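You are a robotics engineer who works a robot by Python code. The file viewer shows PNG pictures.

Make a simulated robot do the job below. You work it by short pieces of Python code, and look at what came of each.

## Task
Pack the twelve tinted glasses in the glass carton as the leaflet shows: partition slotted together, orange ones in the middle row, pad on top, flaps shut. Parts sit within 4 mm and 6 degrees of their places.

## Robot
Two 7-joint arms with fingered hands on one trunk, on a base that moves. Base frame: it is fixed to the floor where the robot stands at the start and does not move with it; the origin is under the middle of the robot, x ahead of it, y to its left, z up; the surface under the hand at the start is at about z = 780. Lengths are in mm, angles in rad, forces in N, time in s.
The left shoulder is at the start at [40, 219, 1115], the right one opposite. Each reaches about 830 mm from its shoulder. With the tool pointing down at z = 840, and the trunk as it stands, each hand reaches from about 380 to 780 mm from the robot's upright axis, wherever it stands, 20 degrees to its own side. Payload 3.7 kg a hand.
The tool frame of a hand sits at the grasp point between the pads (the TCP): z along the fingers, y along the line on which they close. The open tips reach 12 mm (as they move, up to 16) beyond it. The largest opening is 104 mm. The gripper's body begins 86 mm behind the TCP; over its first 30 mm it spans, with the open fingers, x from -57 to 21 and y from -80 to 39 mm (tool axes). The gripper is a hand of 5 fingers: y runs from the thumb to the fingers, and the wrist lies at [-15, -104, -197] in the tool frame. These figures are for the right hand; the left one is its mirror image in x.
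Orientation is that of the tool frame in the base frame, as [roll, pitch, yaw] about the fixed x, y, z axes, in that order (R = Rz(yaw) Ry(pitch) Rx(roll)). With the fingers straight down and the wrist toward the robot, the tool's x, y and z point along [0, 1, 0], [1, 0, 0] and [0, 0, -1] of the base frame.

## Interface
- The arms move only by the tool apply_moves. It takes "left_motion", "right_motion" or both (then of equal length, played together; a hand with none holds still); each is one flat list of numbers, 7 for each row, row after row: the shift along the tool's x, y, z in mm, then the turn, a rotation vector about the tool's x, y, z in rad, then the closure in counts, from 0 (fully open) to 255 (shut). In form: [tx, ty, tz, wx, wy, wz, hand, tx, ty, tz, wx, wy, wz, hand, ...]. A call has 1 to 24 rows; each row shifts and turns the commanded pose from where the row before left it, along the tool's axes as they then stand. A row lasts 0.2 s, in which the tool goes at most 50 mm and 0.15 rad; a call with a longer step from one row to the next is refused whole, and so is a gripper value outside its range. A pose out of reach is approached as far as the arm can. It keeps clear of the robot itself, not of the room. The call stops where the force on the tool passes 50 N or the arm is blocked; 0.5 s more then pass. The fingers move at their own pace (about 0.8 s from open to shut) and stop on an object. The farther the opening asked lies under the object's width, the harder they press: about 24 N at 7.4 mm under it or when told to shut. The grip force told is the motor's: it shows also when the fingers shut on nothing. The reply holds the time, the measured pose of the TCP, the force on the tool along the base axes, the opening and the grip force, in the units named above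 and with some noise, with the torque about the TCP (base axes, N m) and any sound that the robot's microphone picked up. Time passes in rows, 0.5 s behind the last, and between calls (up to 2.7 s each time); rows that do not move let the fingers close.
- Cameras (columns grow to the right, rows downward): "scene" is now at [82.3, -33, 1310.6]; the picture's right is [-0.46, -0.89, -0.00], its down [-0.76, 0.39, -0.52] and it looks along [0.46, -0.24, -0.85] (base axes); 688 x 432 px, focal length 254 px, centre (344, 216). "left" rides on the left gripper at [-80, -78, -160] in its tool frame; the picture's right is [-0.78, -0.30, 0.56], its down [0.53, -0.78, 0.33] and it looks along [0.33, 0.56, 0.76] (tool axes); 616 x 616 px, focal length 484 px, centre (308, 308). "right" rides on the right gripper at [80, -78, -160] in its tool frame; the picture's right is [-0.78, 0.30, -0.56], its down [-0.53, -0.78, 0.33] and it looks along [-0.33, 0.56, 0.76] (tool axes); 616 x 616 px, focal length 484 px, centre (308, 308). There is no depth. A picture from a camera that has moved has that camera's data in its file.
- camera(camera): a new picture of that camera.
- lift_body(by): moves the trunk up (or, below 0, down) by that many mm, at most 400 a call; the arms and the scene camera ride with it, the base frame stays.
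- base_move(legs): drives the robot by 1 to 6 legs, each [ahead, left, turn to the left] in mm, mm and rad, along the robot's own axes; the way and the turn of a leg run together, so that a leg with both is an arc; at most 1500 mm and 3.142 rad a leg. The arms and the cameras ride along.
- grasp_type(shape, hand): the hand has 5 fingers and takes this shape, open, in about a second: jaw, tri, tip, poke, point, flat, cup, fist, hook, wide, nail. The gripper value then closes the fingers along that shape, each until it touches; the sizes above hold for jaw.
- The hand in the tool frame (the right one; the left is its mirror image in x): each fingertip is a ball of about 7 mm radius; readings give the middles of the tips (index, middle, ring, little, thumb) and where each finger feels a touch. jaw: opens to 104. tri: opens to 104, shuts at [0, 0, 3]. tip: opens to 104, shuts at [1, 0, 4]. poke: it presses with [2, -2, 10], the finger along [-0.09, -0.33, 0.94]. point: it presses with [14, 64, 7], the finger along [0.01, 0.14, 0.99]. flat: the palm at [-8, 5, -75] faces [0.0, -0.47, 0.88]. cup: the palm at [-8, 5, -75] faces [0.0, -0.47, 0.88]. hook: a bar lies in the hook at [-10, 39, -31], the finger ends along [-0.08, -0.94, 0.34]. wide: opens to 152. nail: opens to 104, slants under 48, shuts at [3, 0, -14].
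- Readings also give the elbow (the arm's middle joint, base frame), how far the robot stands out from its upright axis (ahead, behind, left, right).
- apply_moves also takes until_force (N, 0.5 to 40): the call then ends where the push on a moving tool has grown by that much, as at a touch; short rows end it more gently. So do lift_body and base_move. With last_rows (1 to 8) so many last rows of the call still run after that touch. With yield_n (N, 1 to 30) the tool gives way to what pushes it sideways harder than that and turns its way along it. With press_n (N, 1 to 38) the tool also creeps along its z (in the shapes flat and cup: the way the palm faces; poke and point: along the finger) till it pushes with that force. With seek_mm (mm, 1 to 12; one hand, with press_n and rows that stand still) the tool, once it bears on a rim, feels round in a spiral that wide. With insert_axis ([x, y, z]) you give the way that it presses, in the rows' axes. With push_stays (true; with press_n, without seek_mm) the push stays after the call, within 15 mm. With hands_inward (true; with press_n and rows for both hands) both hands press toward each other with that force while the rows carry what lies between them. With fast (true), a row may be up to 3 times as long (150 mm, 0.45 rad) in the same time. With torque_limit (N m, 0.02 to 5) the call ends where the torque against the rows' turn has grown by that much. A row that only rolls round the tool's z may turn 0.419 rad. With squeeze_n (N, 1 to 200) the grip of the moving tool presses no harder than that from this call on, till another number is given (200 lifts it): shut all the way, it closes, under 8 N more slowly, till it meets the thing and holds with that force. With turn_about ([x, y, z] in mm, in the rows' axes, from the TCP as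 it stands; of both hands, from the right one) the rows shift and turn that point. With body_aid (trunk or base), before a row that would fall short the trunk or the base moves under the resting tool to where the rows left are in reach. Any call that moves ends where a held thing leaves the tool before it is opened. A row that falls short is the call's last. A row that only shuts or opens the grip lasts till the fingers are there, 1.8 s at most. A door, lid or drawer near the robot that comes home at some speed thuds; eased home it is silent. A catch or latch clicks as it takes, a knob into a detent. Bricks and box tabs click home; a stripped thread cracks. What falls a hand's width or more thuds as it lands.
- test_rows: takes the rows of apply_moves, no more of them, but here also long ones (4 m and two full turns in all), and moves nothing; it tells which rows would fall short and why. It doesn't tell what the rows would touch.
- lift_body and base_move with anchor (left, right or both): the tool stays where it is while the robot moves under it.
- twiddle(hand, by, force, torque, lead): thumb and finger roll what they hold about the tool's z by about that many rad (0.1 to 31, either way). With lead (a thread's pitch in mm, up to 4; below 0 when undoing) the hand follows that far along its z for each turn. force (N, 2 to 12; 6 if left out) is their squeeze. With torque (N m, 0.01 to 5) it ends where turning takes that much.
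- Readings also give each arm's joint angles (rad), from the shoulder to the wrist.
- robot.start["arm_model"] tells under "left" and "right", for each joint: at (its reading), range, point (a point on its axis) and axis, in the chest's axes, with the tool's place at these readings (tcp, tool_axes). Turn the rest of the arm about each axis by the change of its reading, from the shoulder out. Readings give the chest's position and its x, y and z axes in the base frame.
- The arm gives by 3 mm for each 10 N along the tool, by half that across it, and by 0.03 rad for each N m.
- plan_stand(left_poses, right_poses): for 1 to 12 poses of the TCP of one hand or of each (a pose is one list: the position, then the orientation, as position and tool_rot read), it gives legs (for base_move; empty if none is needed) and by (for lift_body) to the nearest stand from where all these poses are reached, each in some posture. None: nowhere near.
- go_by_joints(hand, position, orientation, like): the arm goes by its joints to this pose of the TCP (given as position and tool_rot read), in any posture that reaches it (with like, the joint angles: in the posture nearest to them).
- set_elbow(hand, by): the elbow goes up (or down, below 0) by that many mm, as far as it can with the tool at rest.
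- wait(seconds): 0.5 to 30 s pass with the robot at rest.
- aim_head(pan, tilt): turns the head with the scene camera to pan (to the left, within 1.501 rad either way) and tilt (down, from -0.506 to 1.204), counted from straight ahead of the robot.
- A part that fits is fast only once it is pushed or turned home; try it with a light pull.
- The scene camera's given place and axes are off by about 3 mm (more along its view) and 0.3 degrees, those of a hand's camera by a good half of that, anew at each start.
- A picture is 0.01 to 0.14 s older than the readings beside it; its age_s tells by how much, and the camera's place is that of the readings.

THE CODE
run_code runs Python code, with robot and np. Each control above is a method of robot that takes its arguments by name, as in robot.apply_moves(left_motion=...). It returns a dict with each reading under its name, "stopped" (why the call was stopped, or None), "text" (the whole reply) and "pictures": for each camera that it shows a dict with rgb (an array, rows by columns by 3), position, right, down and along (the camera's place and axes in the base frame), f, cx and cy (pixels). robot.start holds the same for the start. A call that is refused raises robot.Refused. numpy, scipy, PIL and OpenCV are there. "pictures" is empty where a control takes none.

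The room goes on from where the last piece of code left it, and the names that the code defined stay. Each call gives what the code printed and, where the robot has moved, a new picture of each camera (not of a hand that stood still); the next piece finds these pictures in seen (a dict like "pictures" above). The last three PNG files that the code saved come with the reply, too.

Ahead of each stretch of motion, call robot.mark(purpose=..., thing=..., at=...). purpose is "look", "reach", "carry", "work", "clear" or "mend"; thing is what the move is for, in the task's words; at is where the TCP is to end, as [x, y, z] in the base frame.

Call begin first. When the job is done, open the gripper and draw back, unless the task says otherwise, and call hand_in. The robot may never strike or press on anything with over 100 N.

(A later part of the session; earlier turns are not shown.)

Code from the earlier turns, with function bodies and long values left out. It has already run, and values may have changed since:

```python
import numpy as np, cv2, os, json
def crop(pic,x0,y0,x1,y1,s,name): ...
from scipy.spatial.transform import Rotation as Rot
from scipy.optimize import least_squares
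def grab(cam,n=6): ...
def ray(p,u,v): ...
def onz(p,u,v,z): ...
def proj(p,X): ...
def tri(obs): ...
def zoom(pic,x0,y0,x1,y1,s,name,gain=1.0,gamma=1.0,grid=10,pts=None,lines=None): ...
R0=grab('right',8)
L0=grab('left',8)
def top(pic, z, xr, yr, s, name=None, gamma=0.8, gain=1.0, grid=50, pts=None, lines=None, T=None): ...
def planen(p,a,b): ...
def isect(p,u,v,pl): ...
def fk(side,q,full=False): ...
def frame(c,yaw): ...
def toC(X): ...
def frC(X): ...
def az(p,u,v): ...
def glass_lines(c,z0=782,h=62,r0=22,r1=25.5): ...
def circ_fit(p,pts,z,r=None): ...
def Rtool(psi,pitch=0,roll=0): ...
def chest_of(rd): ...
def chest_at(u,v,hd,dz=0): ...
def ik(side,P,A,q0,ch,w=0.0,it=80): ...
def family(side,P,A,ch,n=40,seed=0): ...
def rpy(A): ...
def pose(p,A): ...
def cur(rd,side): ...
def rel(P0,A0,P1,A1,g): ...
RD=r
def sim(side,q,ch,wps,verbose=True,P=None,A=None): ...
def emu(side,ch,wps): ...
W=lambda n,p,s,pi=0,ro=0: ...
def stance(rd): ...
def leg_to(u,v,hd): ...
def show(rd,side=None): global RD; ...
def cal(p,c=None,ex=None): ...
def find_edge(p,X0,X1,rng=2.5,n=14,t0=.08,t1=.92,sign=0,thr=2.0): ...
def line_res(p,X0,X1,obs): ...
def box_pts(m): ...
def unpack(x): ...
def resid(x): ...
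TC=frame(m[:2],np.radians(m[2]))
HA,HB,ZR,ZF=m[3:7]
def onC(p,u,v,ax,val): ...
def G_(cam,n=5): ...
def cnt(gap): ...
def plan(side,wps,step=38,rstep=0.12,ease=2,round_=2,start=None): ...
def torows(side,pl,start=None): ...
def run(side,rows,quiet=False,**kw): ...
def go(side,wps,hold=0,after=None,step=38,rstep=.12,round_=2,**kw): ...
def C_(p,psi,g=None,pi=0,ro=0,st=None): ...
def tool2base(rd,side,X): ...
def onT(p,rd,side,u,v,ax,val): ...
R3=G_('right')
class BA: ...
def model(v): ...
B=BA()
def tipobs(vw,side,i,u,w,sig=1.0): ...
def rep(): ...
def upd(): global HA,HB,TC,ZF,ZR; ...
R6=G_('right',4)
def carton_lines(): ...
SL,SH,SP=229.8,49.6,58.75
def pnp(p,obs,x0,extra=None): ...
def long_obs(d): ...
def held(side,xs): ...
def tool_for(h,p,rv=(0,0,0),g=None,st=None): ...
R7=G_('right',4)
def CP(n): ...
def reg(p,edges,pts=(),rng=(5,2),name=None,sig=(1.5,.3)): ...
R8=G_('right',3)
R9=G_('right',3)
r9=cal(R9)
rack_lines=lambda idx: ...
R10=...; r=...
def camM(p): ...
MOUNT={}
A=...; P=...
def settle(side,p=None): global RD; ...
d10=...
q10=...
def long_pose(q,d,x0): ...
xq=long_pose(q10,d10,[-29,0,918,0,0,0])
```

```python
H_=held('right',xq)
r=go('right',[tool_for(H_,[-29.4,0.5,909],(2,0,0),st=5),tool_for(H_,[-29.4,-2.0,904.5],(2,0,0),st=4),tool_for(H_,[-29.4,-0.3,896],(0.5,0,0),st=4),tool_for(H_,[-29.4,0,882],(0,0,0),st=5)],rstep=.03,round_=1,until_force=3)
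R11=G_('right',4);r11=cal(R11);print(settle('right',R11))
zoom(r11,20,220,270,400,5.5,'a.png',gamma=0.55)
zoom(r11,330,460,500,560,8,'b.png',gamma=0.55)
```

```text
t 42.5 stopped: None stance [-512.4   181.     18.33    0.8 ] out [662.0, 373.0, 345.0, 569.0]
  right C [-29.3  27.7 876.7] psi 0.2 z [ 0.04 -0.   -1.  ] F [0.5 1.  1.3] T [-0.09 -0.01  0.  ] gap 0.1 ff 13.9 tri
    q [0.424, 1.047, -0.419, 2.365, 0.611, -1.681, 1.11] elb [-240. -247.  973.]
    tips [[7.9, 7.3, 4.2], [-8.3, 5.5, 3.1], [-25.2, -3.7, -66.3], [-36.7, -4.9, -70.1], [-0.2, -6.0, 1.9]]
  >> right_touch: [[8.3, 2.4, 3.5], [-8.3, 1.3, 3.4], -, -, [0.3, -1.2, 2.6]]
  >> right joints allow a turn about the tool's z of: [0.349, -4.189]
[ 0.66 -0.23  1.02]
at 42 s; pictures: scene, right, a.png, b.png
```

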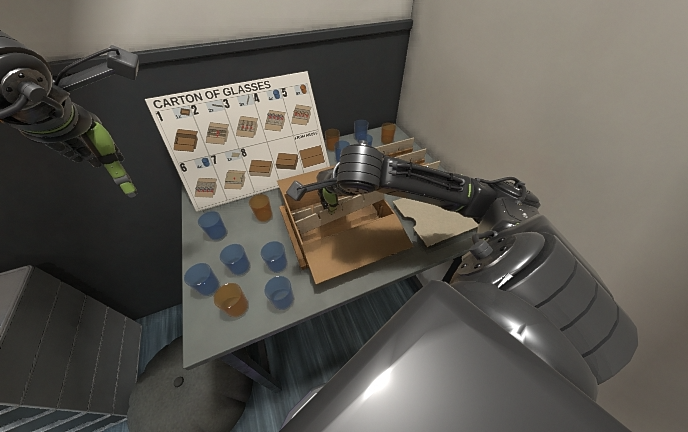

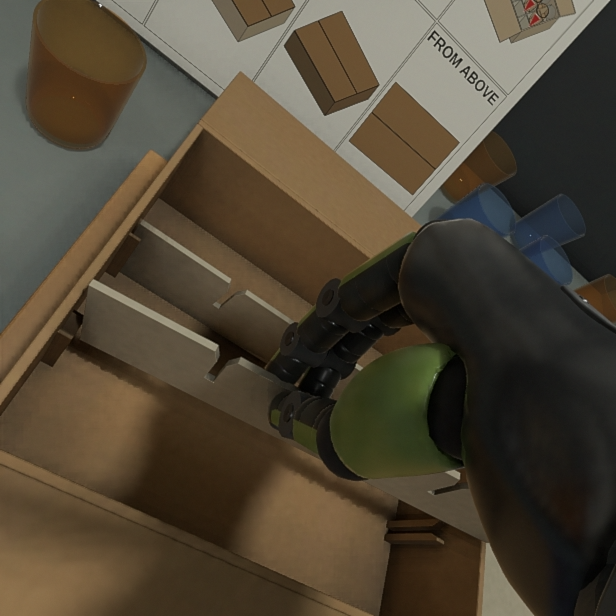

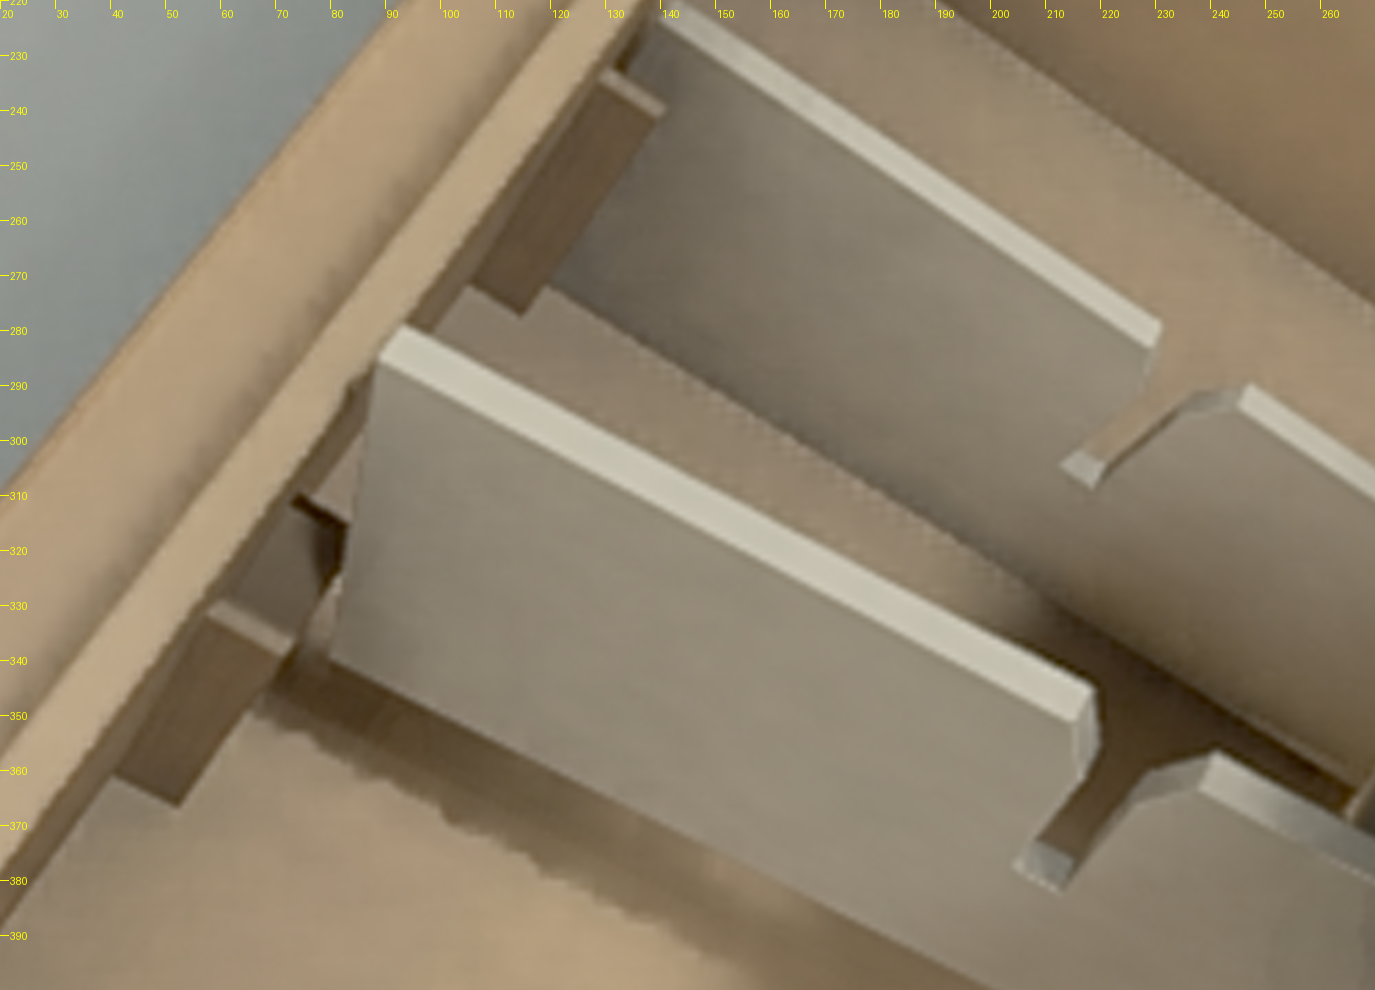

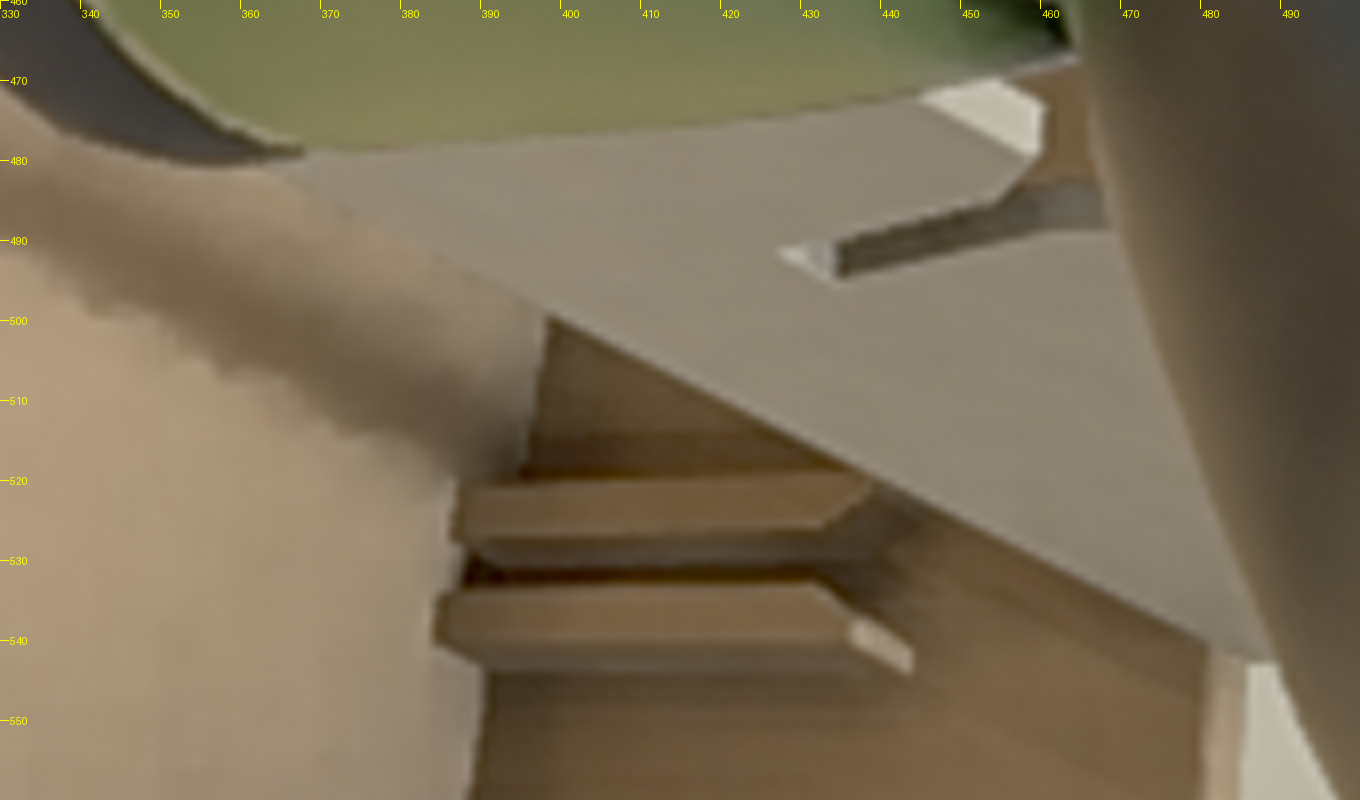

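```python
d11=dict(tlf=(93.3,278.5),tln=(88.8,285),bl=(79.7,339.7),l1n=(215,351.7),l1f=(218.7,345),l2n=(237.7,363.3),l2f=(241,356.5),lb1=(204.3,377.3),lb2=(212.7,381.7),r1n=(459.7,480),rb1=(427,491.3),rb2=(434,494.7))
q11=reg(R11,[('FL','FR',.02,.45),('NL','FL',.05,.98),('FR','NR',.72,.85),('fFR','fNR',.78,.9),('fFL','fFR',.05,.3),('NL','NR',.05,.6)],[((-35.4,HA-6,ZF),(52,366.7)),((23.5,HA-6,ZF),(114.5,277.5)),((-23.5,-HA+6,ZF),(387.3,520.5)),((-35.4,-HA+6,ZF),(384,540.3))])
xq=long_pose(q11,d11,[-29,0,882,-.15,0,0])
```

```text
reg: dpos(C) [-0.4  0.4  0.5] drot [-0.2  -0.02  0.  ] [('FL', 'FR', 10, np.float64(0.1)), ('NL', 'FL', 9, np.float64(0.2)), ('FR', 'NR', 10, np.float64(-0.2)), ('fFR', 'fNR', 10, np.float64(0.0)), ('fFL', 'fFR', 10, np.float64(-0.1)), ('NL', 'NR', 10, np.float64(0.0))] [array([-0.1,  0.8]), array([ 0.4, -0.3]), array([0.5, 0.5]), array([ 0.3, -0. ])]
res [0.1 0.3 0.  0.2 0.3 0.1 0.5 0.2 0.  0.3 0.  0.1 0.4 0.4 0.6 0.  0.4 0.6 0.7 0.2 1.  0.3 0.  0. ]
[-28.78   2.32 885.43] [-9.69  0.71 -1.31]
bottom ends [[ -26.99  107.2   817.18]
 [ -31.99 -119.26  855.9 ]]
at 42 s; pictures: none, as the robot has not moved
```

```python
robot.mark(purpose='mend',thing='second long partition strip',at=[*map(float,frC([-29.4,29,833]))])
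H_=held('right',xq)
r=go('right',[tool_for(H_,[-29.2,1.2,894],(-7,0.4,-0.6),st=4),tool_for(H_,[-29.4,2.3,902.5],(-3,0,0),st=4)],rstep=.025,round_=1,hold=1)
def look_strip():
    p=G_('right',4);print('settle',settle('right',p));c=cal(p)
    zoom(c,20,220,270,400,5,'a.png',gamma=0.55);zoom(c,330,460,500,560,7,'b.png',gamma=0.55);return p
R12=look_strip()
```

```text
t 44.3 stopped: None stance [-512.42  180.49   18.32    0.8 ] out [662.0, 373.0, 345.0, 583.0]
  right C [-29.7  28.  897.7] psi 1.1 z [ 0.05  0.11 -0.99] F [-0.5 -1.  -0.3] T [-0.02 -0.    0.  ] gap 0.1 ff 13.7 tri
    q [0.337, 1.126, -0.274, 2.389, 0.73, -1.55, 1.138] elb [-254. -262.  990.]
    tips [[7.9, 7.3, 4.2], [-8.0, 5.9, 4.1], [-25.2, -3.7, -66.3], [-36.7, -4.9, -70.1], [-0.2, -6.0, 1.9]]
  >> right_touch: [[8.5, 2.2, 3.2], [-8.0, 2.1, 2.8], -, -, [-0.3, 0.0, 3.0]]
  >> right joints allow a turn about the tool's z of: [1.571, -4.189]
settle [-0.2  -0.18 -0.09]
at 44 s; pictures: scene, right, a.png, b.png
```

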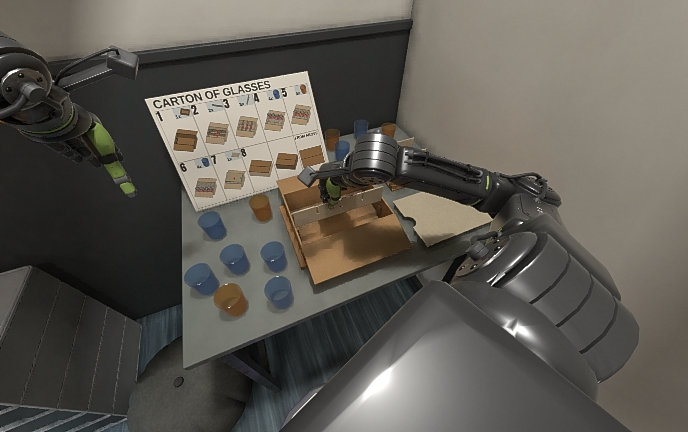

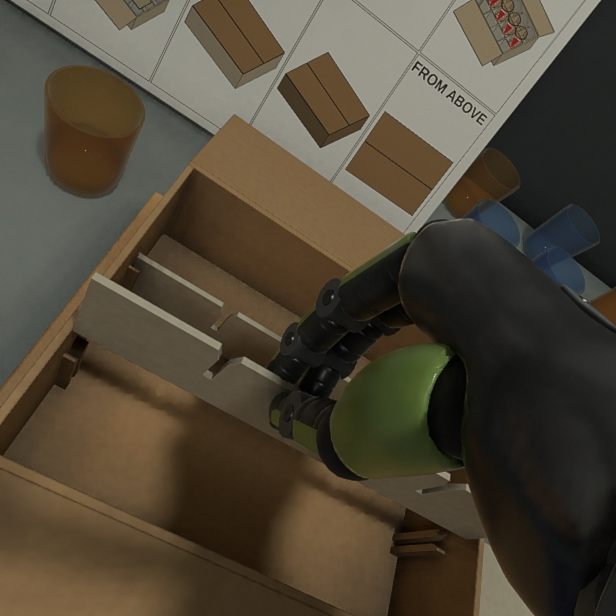

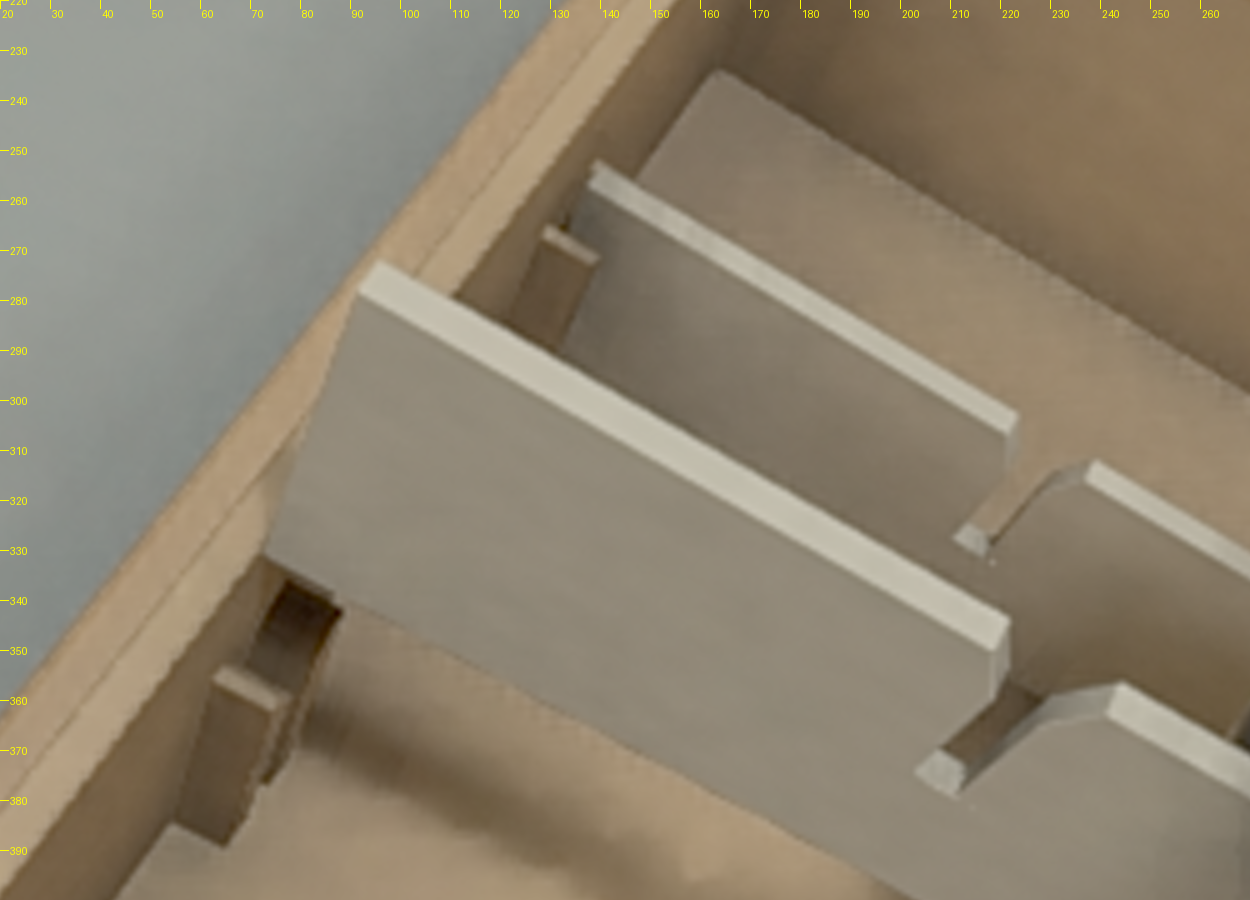

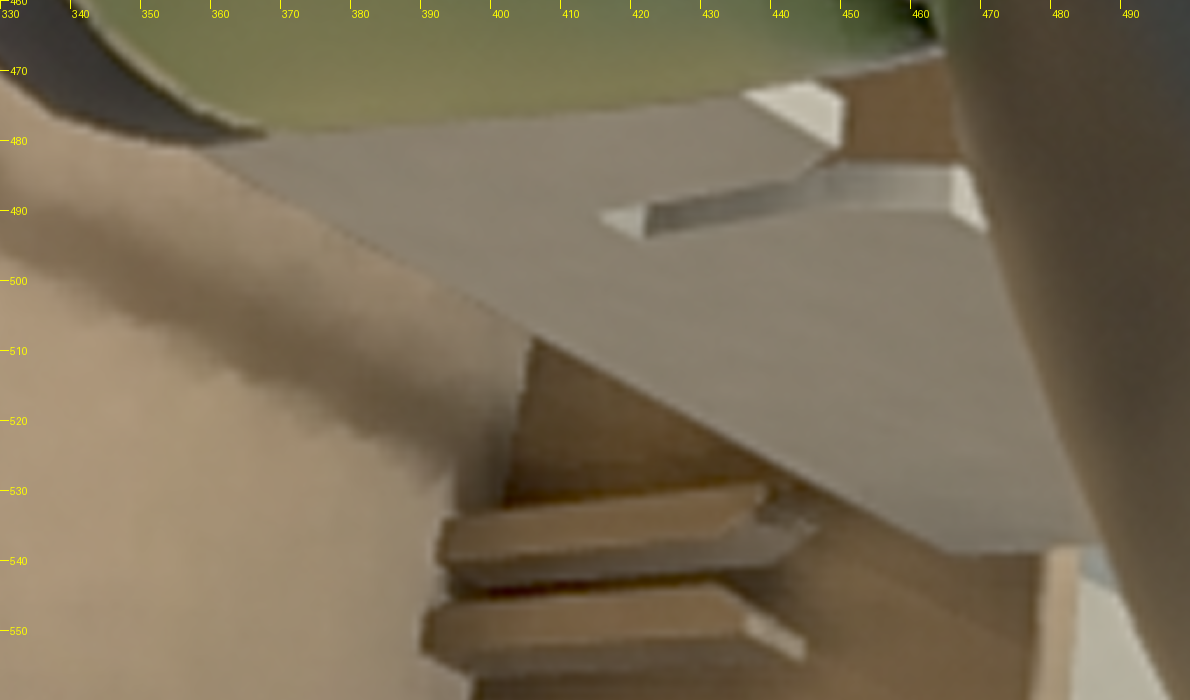

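```python
d12=dict(tlf=(95.7,271.8),tln=(91.3,278.2),bl=(72.5,330.7),l1n=(218.7,350.2),l1f=(222.2,343.3),l2n=(241,363),l2f=(244.3,356),lb1=(203,374.2),lb2=(211,379.3),r1n=(450,481.3),r2n=(465.5,490.3),r2f=(466,483.5),rb1=(415.3,490.7),rb2=(421.8,494),br=(464.5,539))
q12=reg(R12,[('FL','FR',.02,.45),('NL','FL',.05,.28),('NL','FL',.62,.98),('FR','NR',.72,.85),('fFR','fNR',.78,.9),('fFL','fFR',.05,.3),('NL','NR',.05,.6)],[((-35.4,HA-6,ZF),(64.7,389.5)),((HB,HA,ZF),(163.7,233.3)),((-23.5,-HA+6,ZF),(393.3,534.3)),((-35.4,-HA+6,ZF),(390,553))])
xq=long_pose(q12,d12,[-29,0,902,0,0,0])
```

```text
reg: dpos(C) [-0.9 -1.1 -2.2] drot [-0.24 -0.3   0.13] [('FL', 'FR', 10, np.float64(0.8)), ('NL', 'FL', 9, np.float64(-0.1)), ('NL', 'FL', 10, np.float64(0.1)), ('FR', 'NR', 10, np.float64(-1.1)), ('fFR', 'fNR', 6, np.float64(1.3)), ('fFL', 'fFR', 10, np.float64(-0.2)), ('NL', 'NR', 10, np.float64(-0.1))] [array([0. , 1.6]), array([-0.6,  0.4]), array([3.2, 1.3]), array([3.2, 1.9])]
res [0.3 0.1 0.  0.3 0.6 0.  0.5 0.3 0.1 0.8 0.1 0.2 0.5 0.4 0.4 0.2 0.3 1.  0.6 0.1 0.3 0.1 0.2 0.2 0.9 0.  0.1 0.3 0.6 0.2]
[-28.87   0.07 898.01] [ 1.72 -0.67  0.8 ]
bottom ends [[ -29.92  116.39  851.88]
 [ -26.67 -113.28  845.  ]]
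at 44 s; pictures: none, as the robot has not moved
```

```python
def gl():
    L=carton_lines()+[frC([[HB,-HA,ZF],[-HB,-HA,ZF]])]
    for u in(-35.4,-23.5):
        for s in(1,-1):L.append(frC([[u,s*HA,ZF],[u,s*(HA-6),ZF],[u,s*(HA-6),828.5]]))
    return L
zoom(cal(R12),0,100,516,616,2.6,'a.png',gamma=0.55,grid=20,lines=gl())
print(R12['position'],R12['along'],R12['age_s'])
p=robot.camera(camera='right')['pictures']['right'];print(p['position'],p['along'],np.abs(cv2.GaussianBlur(p['rgb']-R12['rgb'],(0,0),1.5)).max())
```

```text
[ 271.9  -71.6 1060.3] [ 0.56 -0.33 -0.76] 0.104
[ 271.9  -71.6 1060.3] [ 0.56 -0.33 -0.76] 6.3971562
at 44 s; pictures: a.png
```

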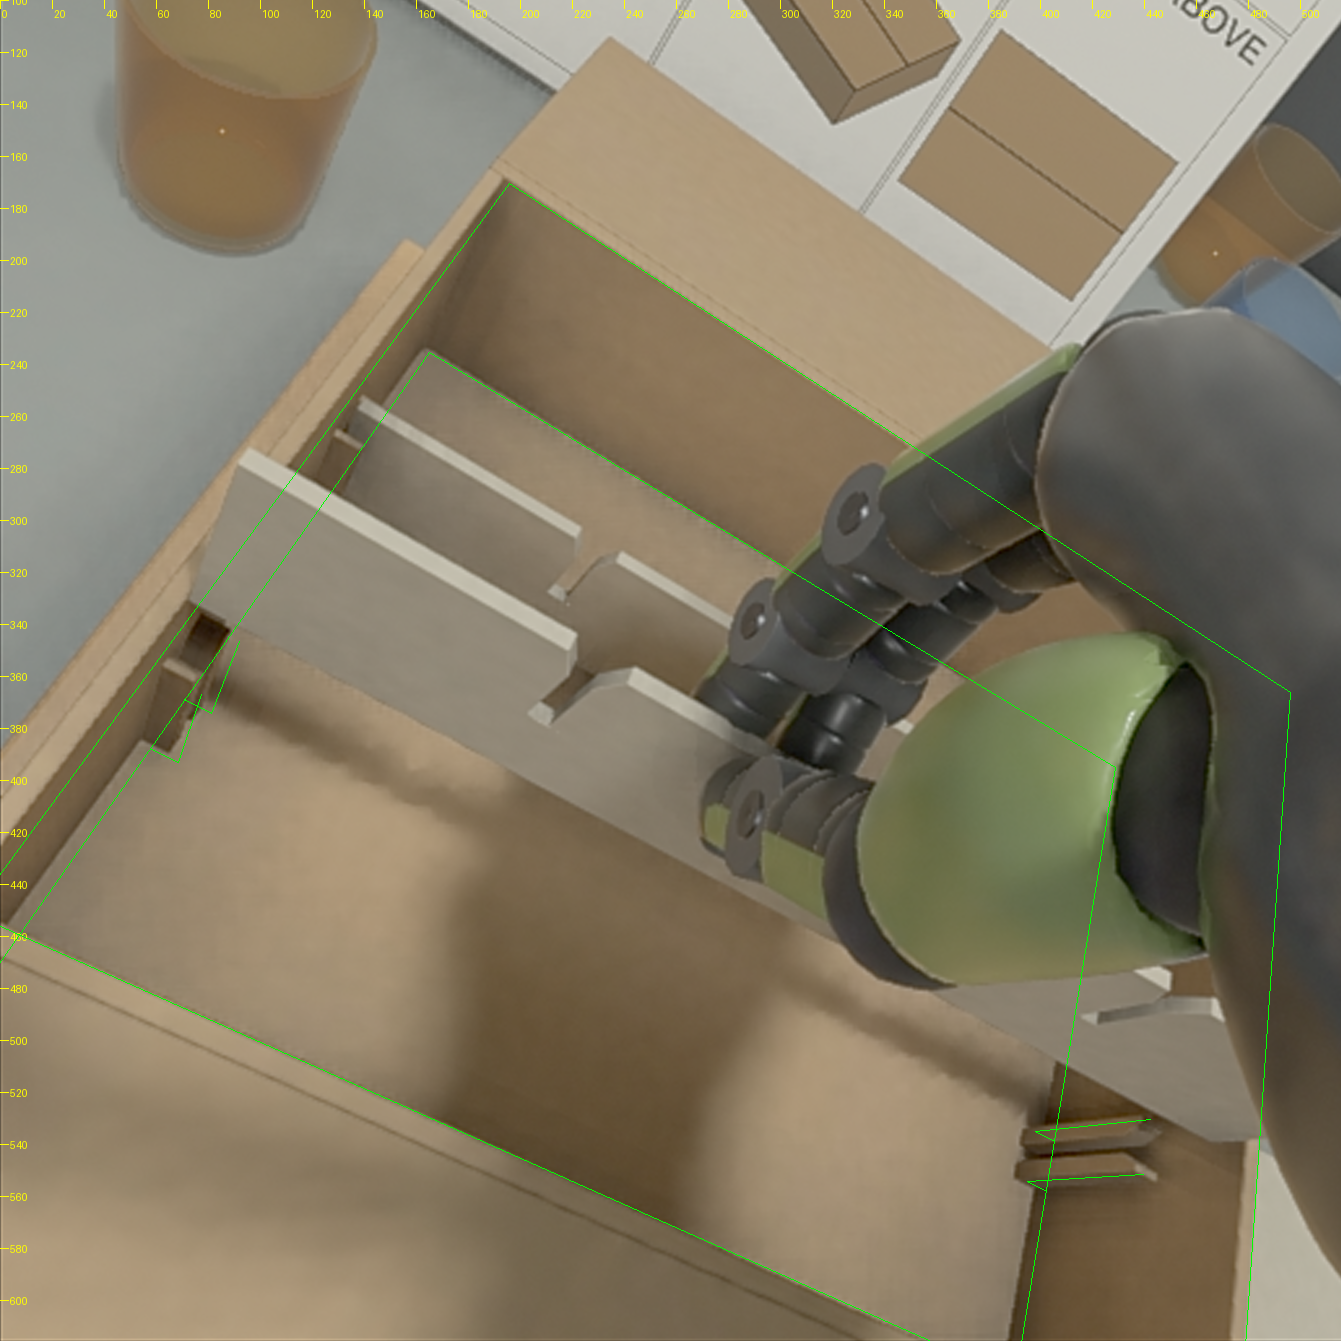

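```python
def reg(p,edges,pts=(),rng=(4,2),sig=(2.5,.3),quiet=False):
    ex=np.zeros(6);O=[]
    def f(e):
        q=cal(p,None,e);return np.concatenate([line_res(q,A_,B_,o)/.6 for _,_,A_,B_,o in O]+[(proj(q,frC(X))-u)/.5 for X,u in pts]+[e[:3]/sig[0],e[3:]/sig[1]])
    if len(pts):ex=least_squares(f,ex).x
    for rg in rng:
        q=cal(p,None,ex);O=[]
        for a,b,t0,t1,*sg in edges:
            A_,B_=(CP(a),CP(b)) if isinstance(a,str) else (frC(a),frC(b))
            o=find_edge(q,A_,B_,rng=rg,n=10,t0=t0,t1=t1,thr=1.0,sign=sg[0] if sg else 0)
            if len(o):O.append((a,b,A_,B_,o))
        ex=least_squares(f,ex,loss='soft_l1').x
    q=cal(p,None,ex);print('reg: dpos(C)',(ex[:3]@TC[:3,:3]).round(1),'drot',(ex[3:]@TC[:3,:3]).round(2),[(str(a)+str(b),len(o),float(np.median(line_res(q,A_,B_,o)).round(1))) for a,b,A_,B_,o in O],[(proj(q,frC(X))-u).round(1).tolist() for X,u in pts])
    return q
q12=reg(R12,[('FL','FR',.02,.45),('NL','FL',.05,.28),('NL','FL',.62,.98),('FR','NR',.72,.85),('fFR','fNR',.78,.9),('fFL','fFR',.05,.3),('NL','NR',.05,.6)],[((-35.4,HA-6,ZF),(64.7,389.5)),((HB,HA,ZF),(163.7,233.3)),((-23.5,-HA+6,ZF),(393.3,534.3)),((-35.4,-HA+6,ZF),(390,553))],rng=(2.5,1.5))
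xq=long_pose(q12,d12,[-29,0,902,0,0,0])
for p,q in[(R6,(93.7,236)),(R7,(90,203)),(R8,(111,157)),(R10,(140.5,175)),(R11,(150.5,150)),(R12,(156.5,192))]:print('cleat',onC(cal(p),*q,2,800).round(1))
```

```text
reg: dpos(C) [ 0.3 -0.8  0.4] drot [-0.42  0.15  0.2 ] [('FLFR', 10, 0.0), ('NLFL', 9, -0.1), ('NLFL', 10, 0.1), ('FRNR', 10, -0.2), ('fFRfNR', 8, 0.1), ('fFLfFR', 10, 0.0), ('NLNR', 10, -0.0)] [[-0.0, 0.6], [-0.7, -0.1], [0.5, 0.1], [0.3, 0.5]]
res [0.3 0.1 0.  0.3 0.6 0.  0.5 0.3 0.1 0.8 0.1 0.2 0.5 0.4 0.4 0.2 0.3 1.  0.6 0.1 0.3 0.1 0.2 0.2 0.9 0.  0.1 0.3 0.6 0.2]
[-28.89  -0.04 900.2 ] [ 1.54 -0.23  0.86]
bottom ends [[ -30.44  116.14  853.7 ]
 [ -26.96 -113.56  847.54]]
cleat [104.4 134.2 800. ]
cleat [103.  134.5 800. ]
cleat [104.6 133.7 800. ]
cleat [102.3 134.3 800. ]
cleat [102.7 135.1 800. ]
cleat [104.1 135.4 800. ]
at 44 s; pictures: none, as the robot has not moved
```

```python
H_=held('right',xq)
r=go('right',[tool_for(H_,[-29.1,-0.9,899.7],(1.2,-0.1,0.6),st=1.2),tool_for(H_,[-29.4,-0.2,895],(0.2,0,0),st=3),tool_for(H_,[-29.4,0,882],(0,0,0),st=4)],rstep=.012,round_=1,until_force=2.5)
R13=look_strip()
```

```text
t 45.6 stopped: stopped in row 4 (right hand): the force on the tool changed by as much as was asked; the commanded pose now lies on the row's line, as far along as the tool got stance [-512.46  180.69   18.33    0.8 ] out [662.0, 373.0, 345.0, 581.0]
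  right C [-30.6  27.7 895.6] psi 0.3 z [ 0.04  0.1  -0.99] F [ 0.6 -1.  -0.1] T [-0.01  0.02  0.01] gap 0.1 ff 13.8 tri
    q [0.349, 1.117, -0.291, 2.388, 0.717, -1.578, 1.145] elb [-255. -259.  984.]
    tips [[7.9, 7.3, 4.2], [-7.6, 6.6, 4.0], [-25.2, -3.7, -66.3], [-36.7, -4.9, -70.1], [-0.2, -6.0, 1.9]]
  >> right_touch: [[7.6, 1.9, 3.2], [-7.4, 2.1, 3.2], -, -, [0.0, -0.8, 2.7]]
  >> right joints allow a turn about the tool's z of: [1.571, -4.189]
  >> stopped in row 4 (right hand): the force on the tool changed by as much as was asked; the commanded pose now lies on the row's line, as far along as the tool got
settle [-0.31 -2.79 -1.54]
at 46 s; pictures: scene, a.png, b.png
```

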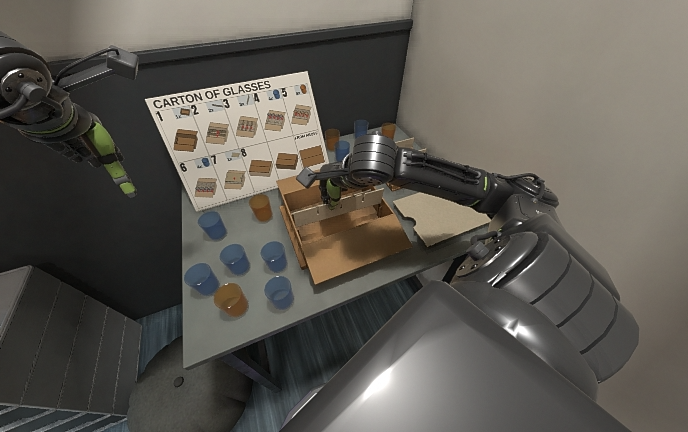

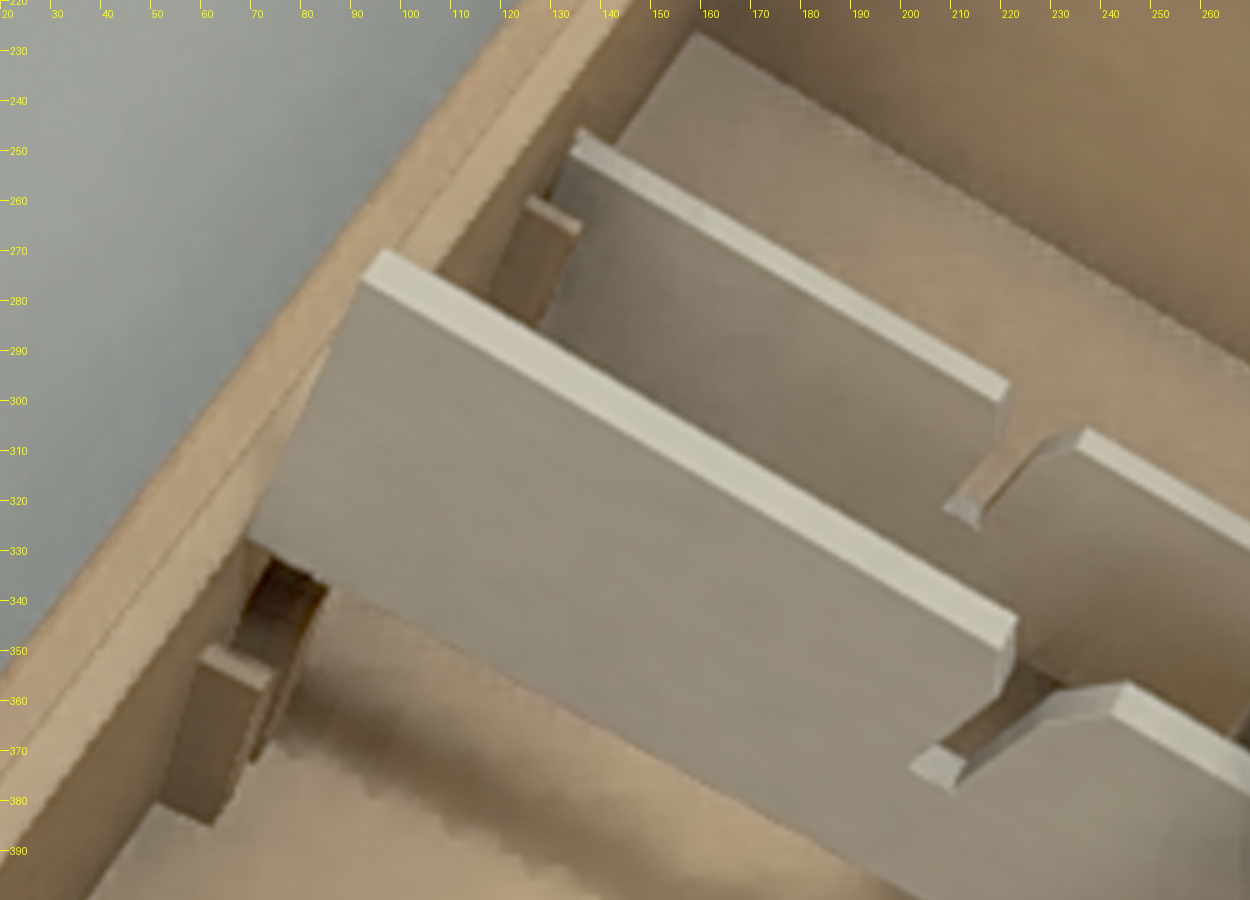

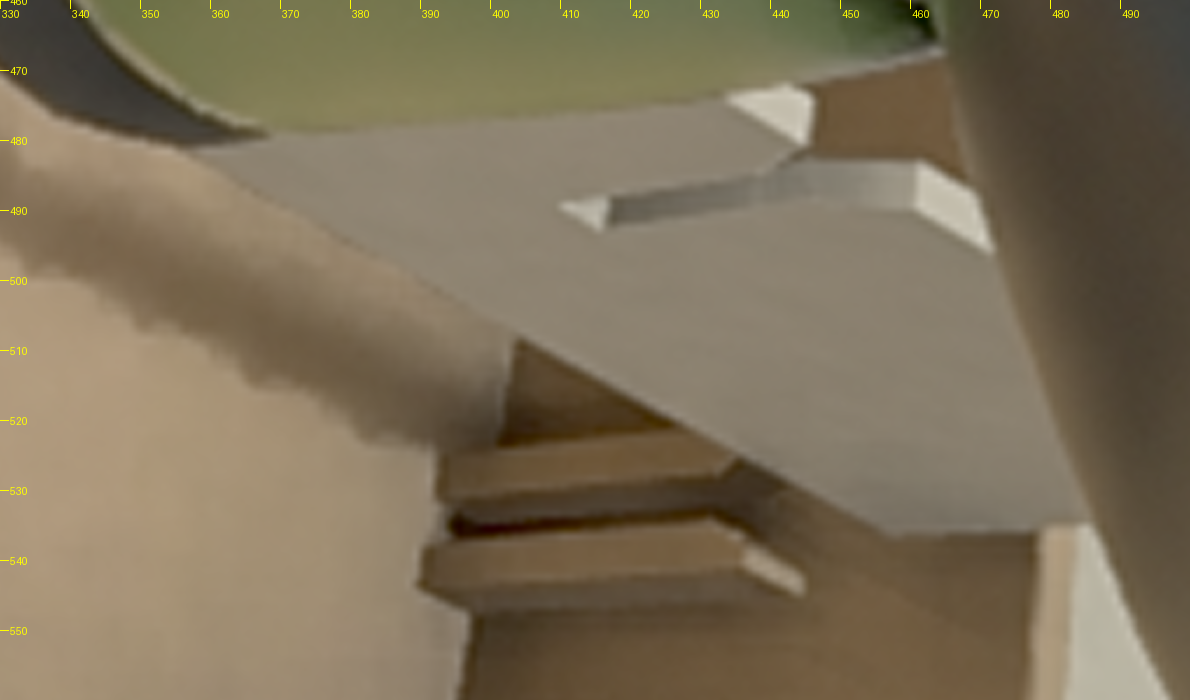

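```python
d13=dict(tlf=(96.7,269.3),tln=(92.3,276),bl=(69,327.3),l1n=(220,349.8),l1f=(223.7,343),l2n=(242.3,363),l2f=(245.5,356),lb1=(201.7,373.2),lb2=(210.3,378),r1n=(445.5,481),r2n=(460.5,490),r2f=(461,483),rb1=(409.7,489.5),rb2=(416.2,493),br=(457,536.5))
q13=reg(R13,[('FL','FR',.02,.45),('NL','FL',.05,.28),('NL','FL',.62,.98),('FR','NR',.72,.85),('fFR','fNR',.78,.9),('fFL','fFR',.05,.3),('NL','NR',.05,.6)],[((-35.4,HA-6,ZF),(62.3,385)),((HB,HA,ZF),(159.3,226)),((-23.5,-HA+6,ZF),(392.7,525)),((-35.4,-HA+6,ZF),(389.5,544))],rng=(2.5,1.5))
xq=long_pose(q13,d13,[-29,0,902,0,0,0])
print(onC(q13,69,327.3,2,ZR),onC(q13,69,327.3,1,HA))
zoom(q13,50,300,110,360,16,'a.png',gamma=0.55)
```

```text
reg: dpos(C) [-0.1  0.5  1.8] drot [-0.11 -0.02 -0.03] [('FLFR', 10, 0.0), ('NLFL', 9, -0.1), ('NLFL', 10, 0.1), ('FRNR', 10, -0.1), ('fFRfNR', 10, 0.1), ('fFLfFR', 10, 0.1), ('NLNR', 10, -0.0)] [[-0.3, 0.9], [-0.4, -0.1], [0.7, 0.4], [0.6, 0.4]]
res [0.3 0.  0.  0.4 0.3 0.1 0.4 0.3 0.2 0.7 0.3 0.3 0.7 0.2 1.  0.  0.4 0.7 0.3 0.1 0.2 0.2 0.1 0.3 1.6 0.2 0.3 0.4 0.3 0.2]
[-30.46  -1.26 897.22] [2.93 0.21 0.12]
bottom ends [[ -30.87  116.03  853.57]
 [ -30.42 -113.47  841.81]]
[-33.03 115.71 855.49] [-32.01 116.02 852.98]
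at 46 s; pictures: a.png
```

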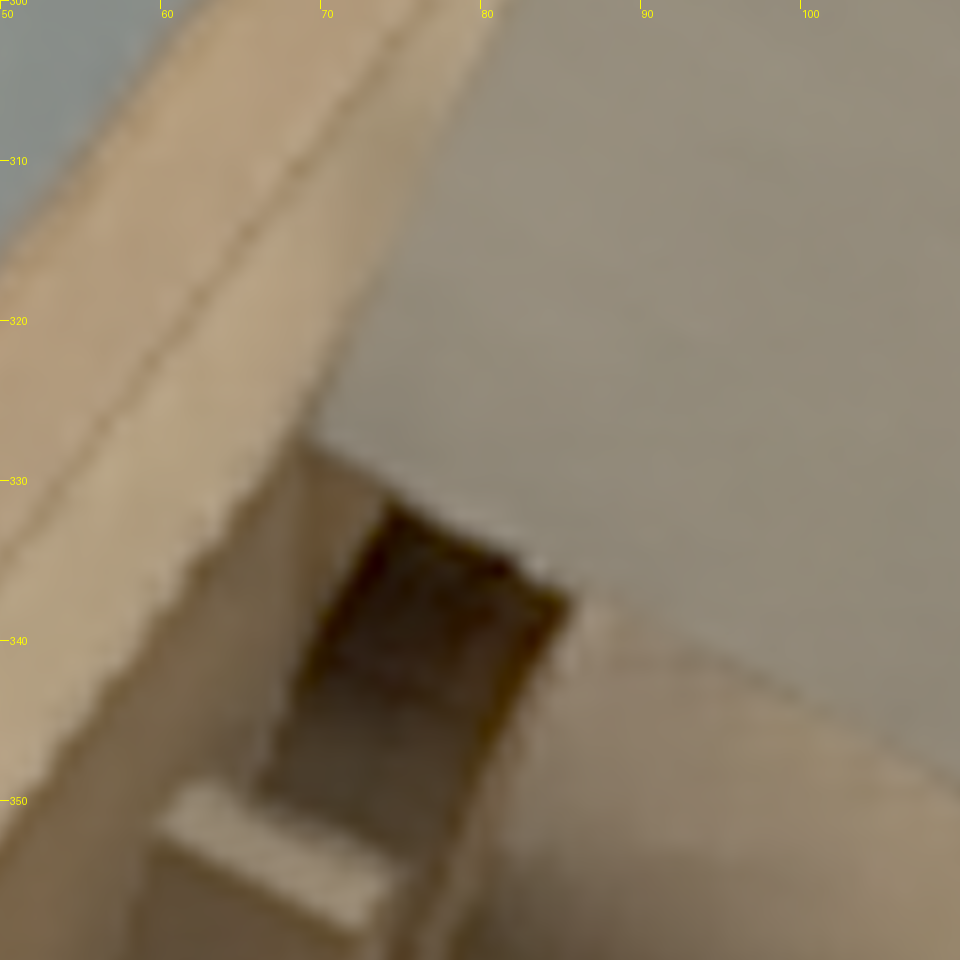

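```python
H_=held('right',xq)
r=go('right',[tool_for(H_,[-30.0,-2.7,897.2],(2.8,0.1,0.1),st=1),tool_for(H_,[-29.4,-1.5,894],(1.4,0,0),st=2),tool_for(H_,[-29.4,-1.0,883],(1.0,0,0),st=4)],rstep=.012,round_=1,until_force=4)
def look_strip():
    p=G_('right',4);c=cal(p)
    zoom(c,20,220,270,400,4.5,'a.png',gamma=0.55);zoom(c,330,460,500,560,6.5,'b.png',gamma=0.55);return p
R14=look_strip()
```

```text
t 47.6 stopped: None stance [-512.37  180.81   18.33    0.8 ] out [662.0, 373.0, 345.0, 576.0]
  right C [-29.1  27.8 878.8] psi 0.3 z [ 0.05  0.05 -1.  ] F [-0.3  0.4  0.4] T [ 0.01  0.01 -0.03] gap 0.1 ff 13.7 tri
    q [0.354, 1.087, -0.356, 2.381, 0.635, -1.595, 1.133] elb [-251. -254.  978.]
    tips [[7.9, 7.3, 4.2], [-7.6, 6.6, 4.0], [-25.2, -3.7, -66.3], [-36.7, -4.9, -70.1], [-0.2, -6.0, 1.9]]
  >> right_touch: [[7.2, 1.5, 2.6], [-7.4, 1.5, 3.1], -, -, [1.0, -0.6, 2.7]]
  >> right joints allow a turn about the tool's z of: [1.571, -4.189]
at 48 s; pictures: scene, right, a.png, b.png
```

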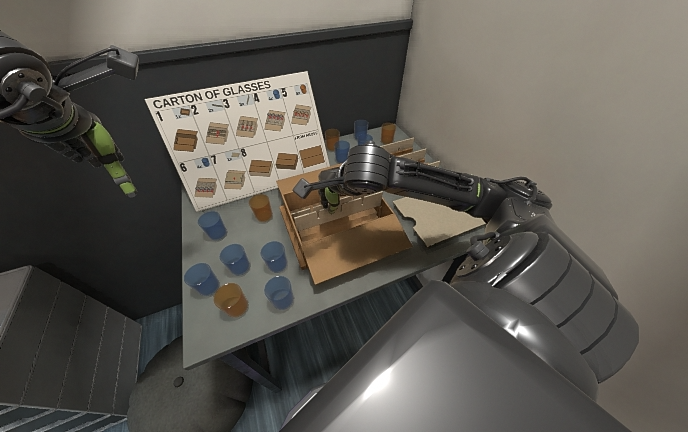

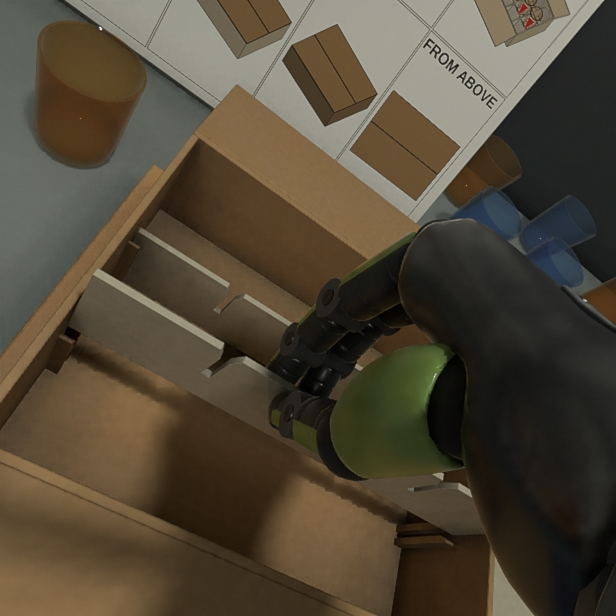

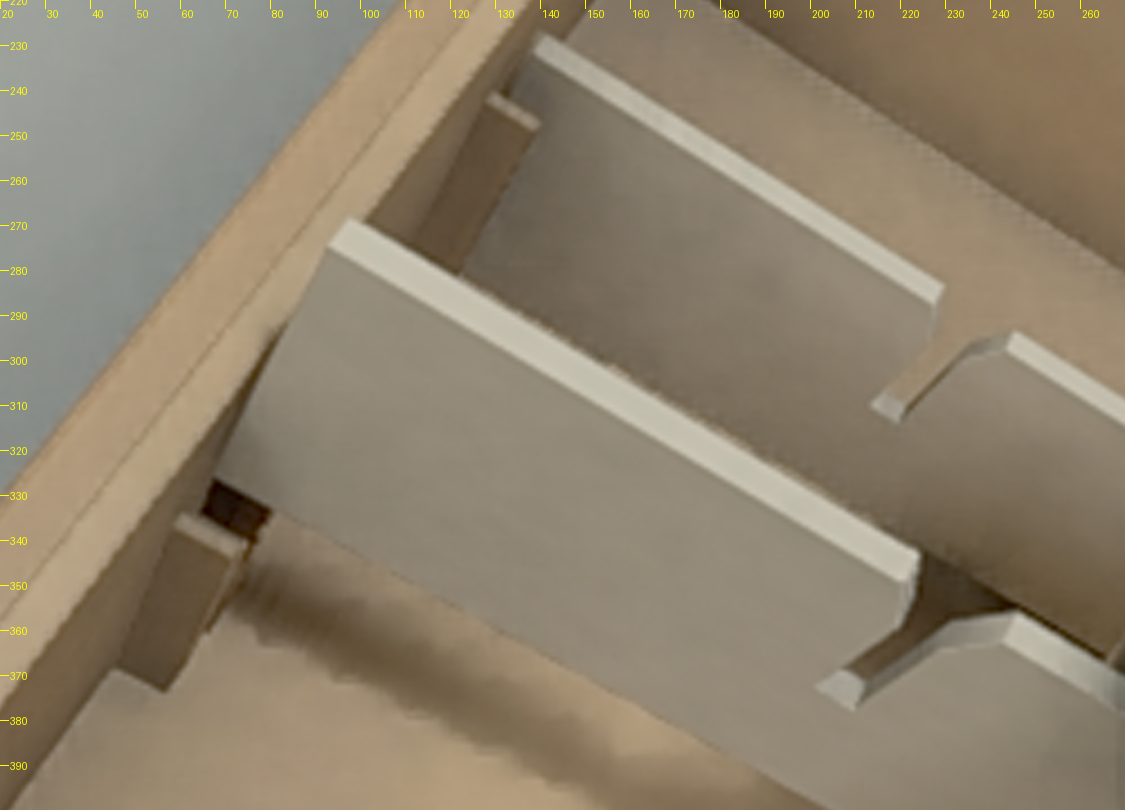

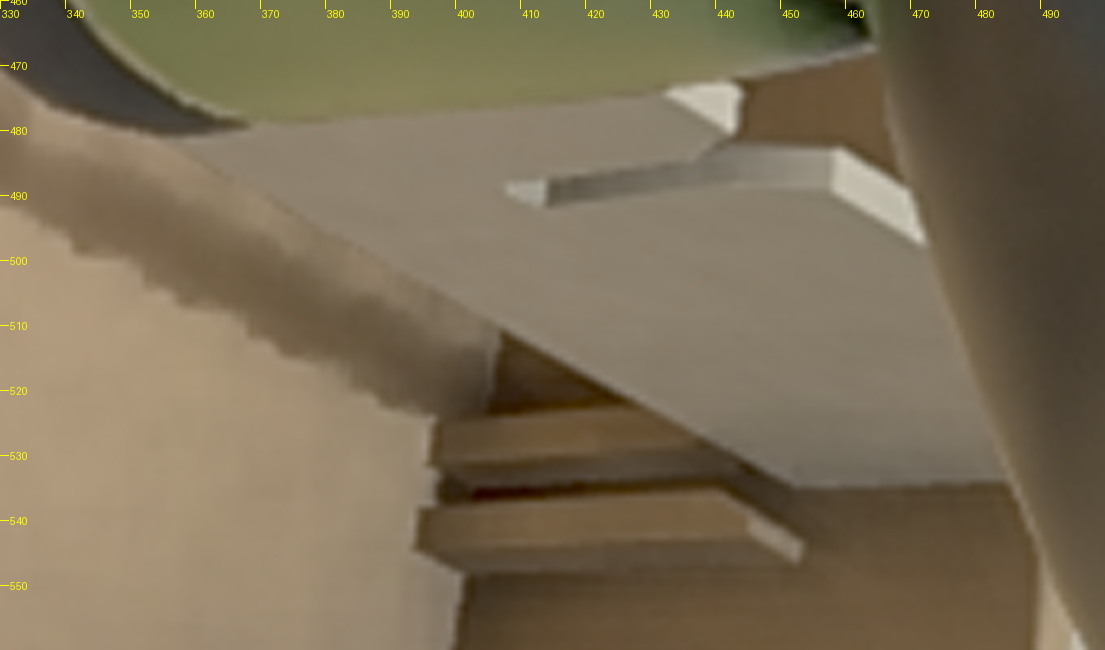

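```python
d14=dict(tlf=(97.5,268),tln=(92.7,274.5),bl=(67.5,326),l1n=(221,349.8),l1f=(224.5,343),l2n=(243.2,363),l2f=(246.3,356),lb1=(201,372.7),lb2=(209.7,377.7),r1n=(443.2,480.7),r2n=(458,489.3),r2f=(458.5,482.5),rb1=(407.3,488.7),rb2=(413.8,492),br=(452.3,535))
q14=reg(R14,[('FL','FR',.02,.45),('NL','FL',.05,.38),('NL','FL',.55,.98),('FR','NR',.8,.87),('fFR','fNR',.78,.9),('fFL','fFR',.05,.3),('NL','NR',.05,.6)],[((-35.4,HA-6,ZF),(56.7,374)),((-23.5,-HA+6,ZF),(397,524.7)),((-35.4,-HA+6,ZF),(393.7,544.5))],rng=(2.5,1.5))
xq=long_pose(q14,d14,[-29,0,882,0,0,0])
if np.abs(np.degrees(xq[3:])).max()<2 and abs(xq[0]+29.4)<2.5:
    H_=held('right',xq)
    r=go('right',[tool_for(H_,[-29.4,0,xq[2]-3],st=2),tool_for(H_,[-29.4,0,870],st=3),tool_for(H_,[-29.4,0,835.5],st=5)],rstep=.01,round_=1,until_force=4)
    R15=look_strip()
```

```text
reg: dpos(C) [-1.1 -0.4  0.9] drot [-0.05 -0.04  0.  ] [('FLFR', 10, 0.1), ('NLFL', 8, -0.1), ('NLFL', 10, 0.2), ('FRNR', 10, -0.2), ('fFRfNR', 10, 0.1), ('fFLfFR', 10, 0.0), ('NLNR', 10, -0.0)] [[-0.1, 0.4], [0.3, 0.6], [0.5, 0.4]]
res [0.1 0.1 0.3 0.1 0.8 0.  0.4 0.2 0.1 0.5 0.4 0.4 0.7 0.1 1.3 0.1 0.1 0.9 0.2 0.2 0.2 0.1 0.1 0.3 1.4 0.2 0.  0.2 0.1 0.1]
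[-29.14  -0.74 882.38] [ 1.39 -0.16  0.42]
bottom ends [[ -29.85  115.33  835.59]
 [ -28.16 -114.4   830.01]]
t 50.8 stopped: None stance [-512.47  180.79   18.33    0.8 ] out [662.0, 373.0, 345.0, 570.0]
  right C [-29.5  30.2 832.8] psi -0.1 z [ 0.05  0.03 -1.  ] F [ 0.3 -0.5  0.8] T [-0.03 -0.01  0.03] gap 0.1 ff 14.0 tri
    q [0.26, 1.052, -0.429, 2.335, 0.483, -1.513, 1.152] elb [-265. -252.  962.]
    tips [[8.2, 7.4, 3.0], [-7.6, 6.6, 4.0], [-25.2, -3.7, -66.3], [-36.7, -4.9, -70.1], [1.3, -6.7, 3.3]]
  >> right_touch: [[7.9, 1.9, 2.6], [-8.5, 1.9, 4.1], -, -, [1.7, -0.8, 2.8]]
  >> right joints allow a turn about the tool's z of: [0.524, -4.189]
at 51 s; pictures: scene, right, a.png, b.png
```

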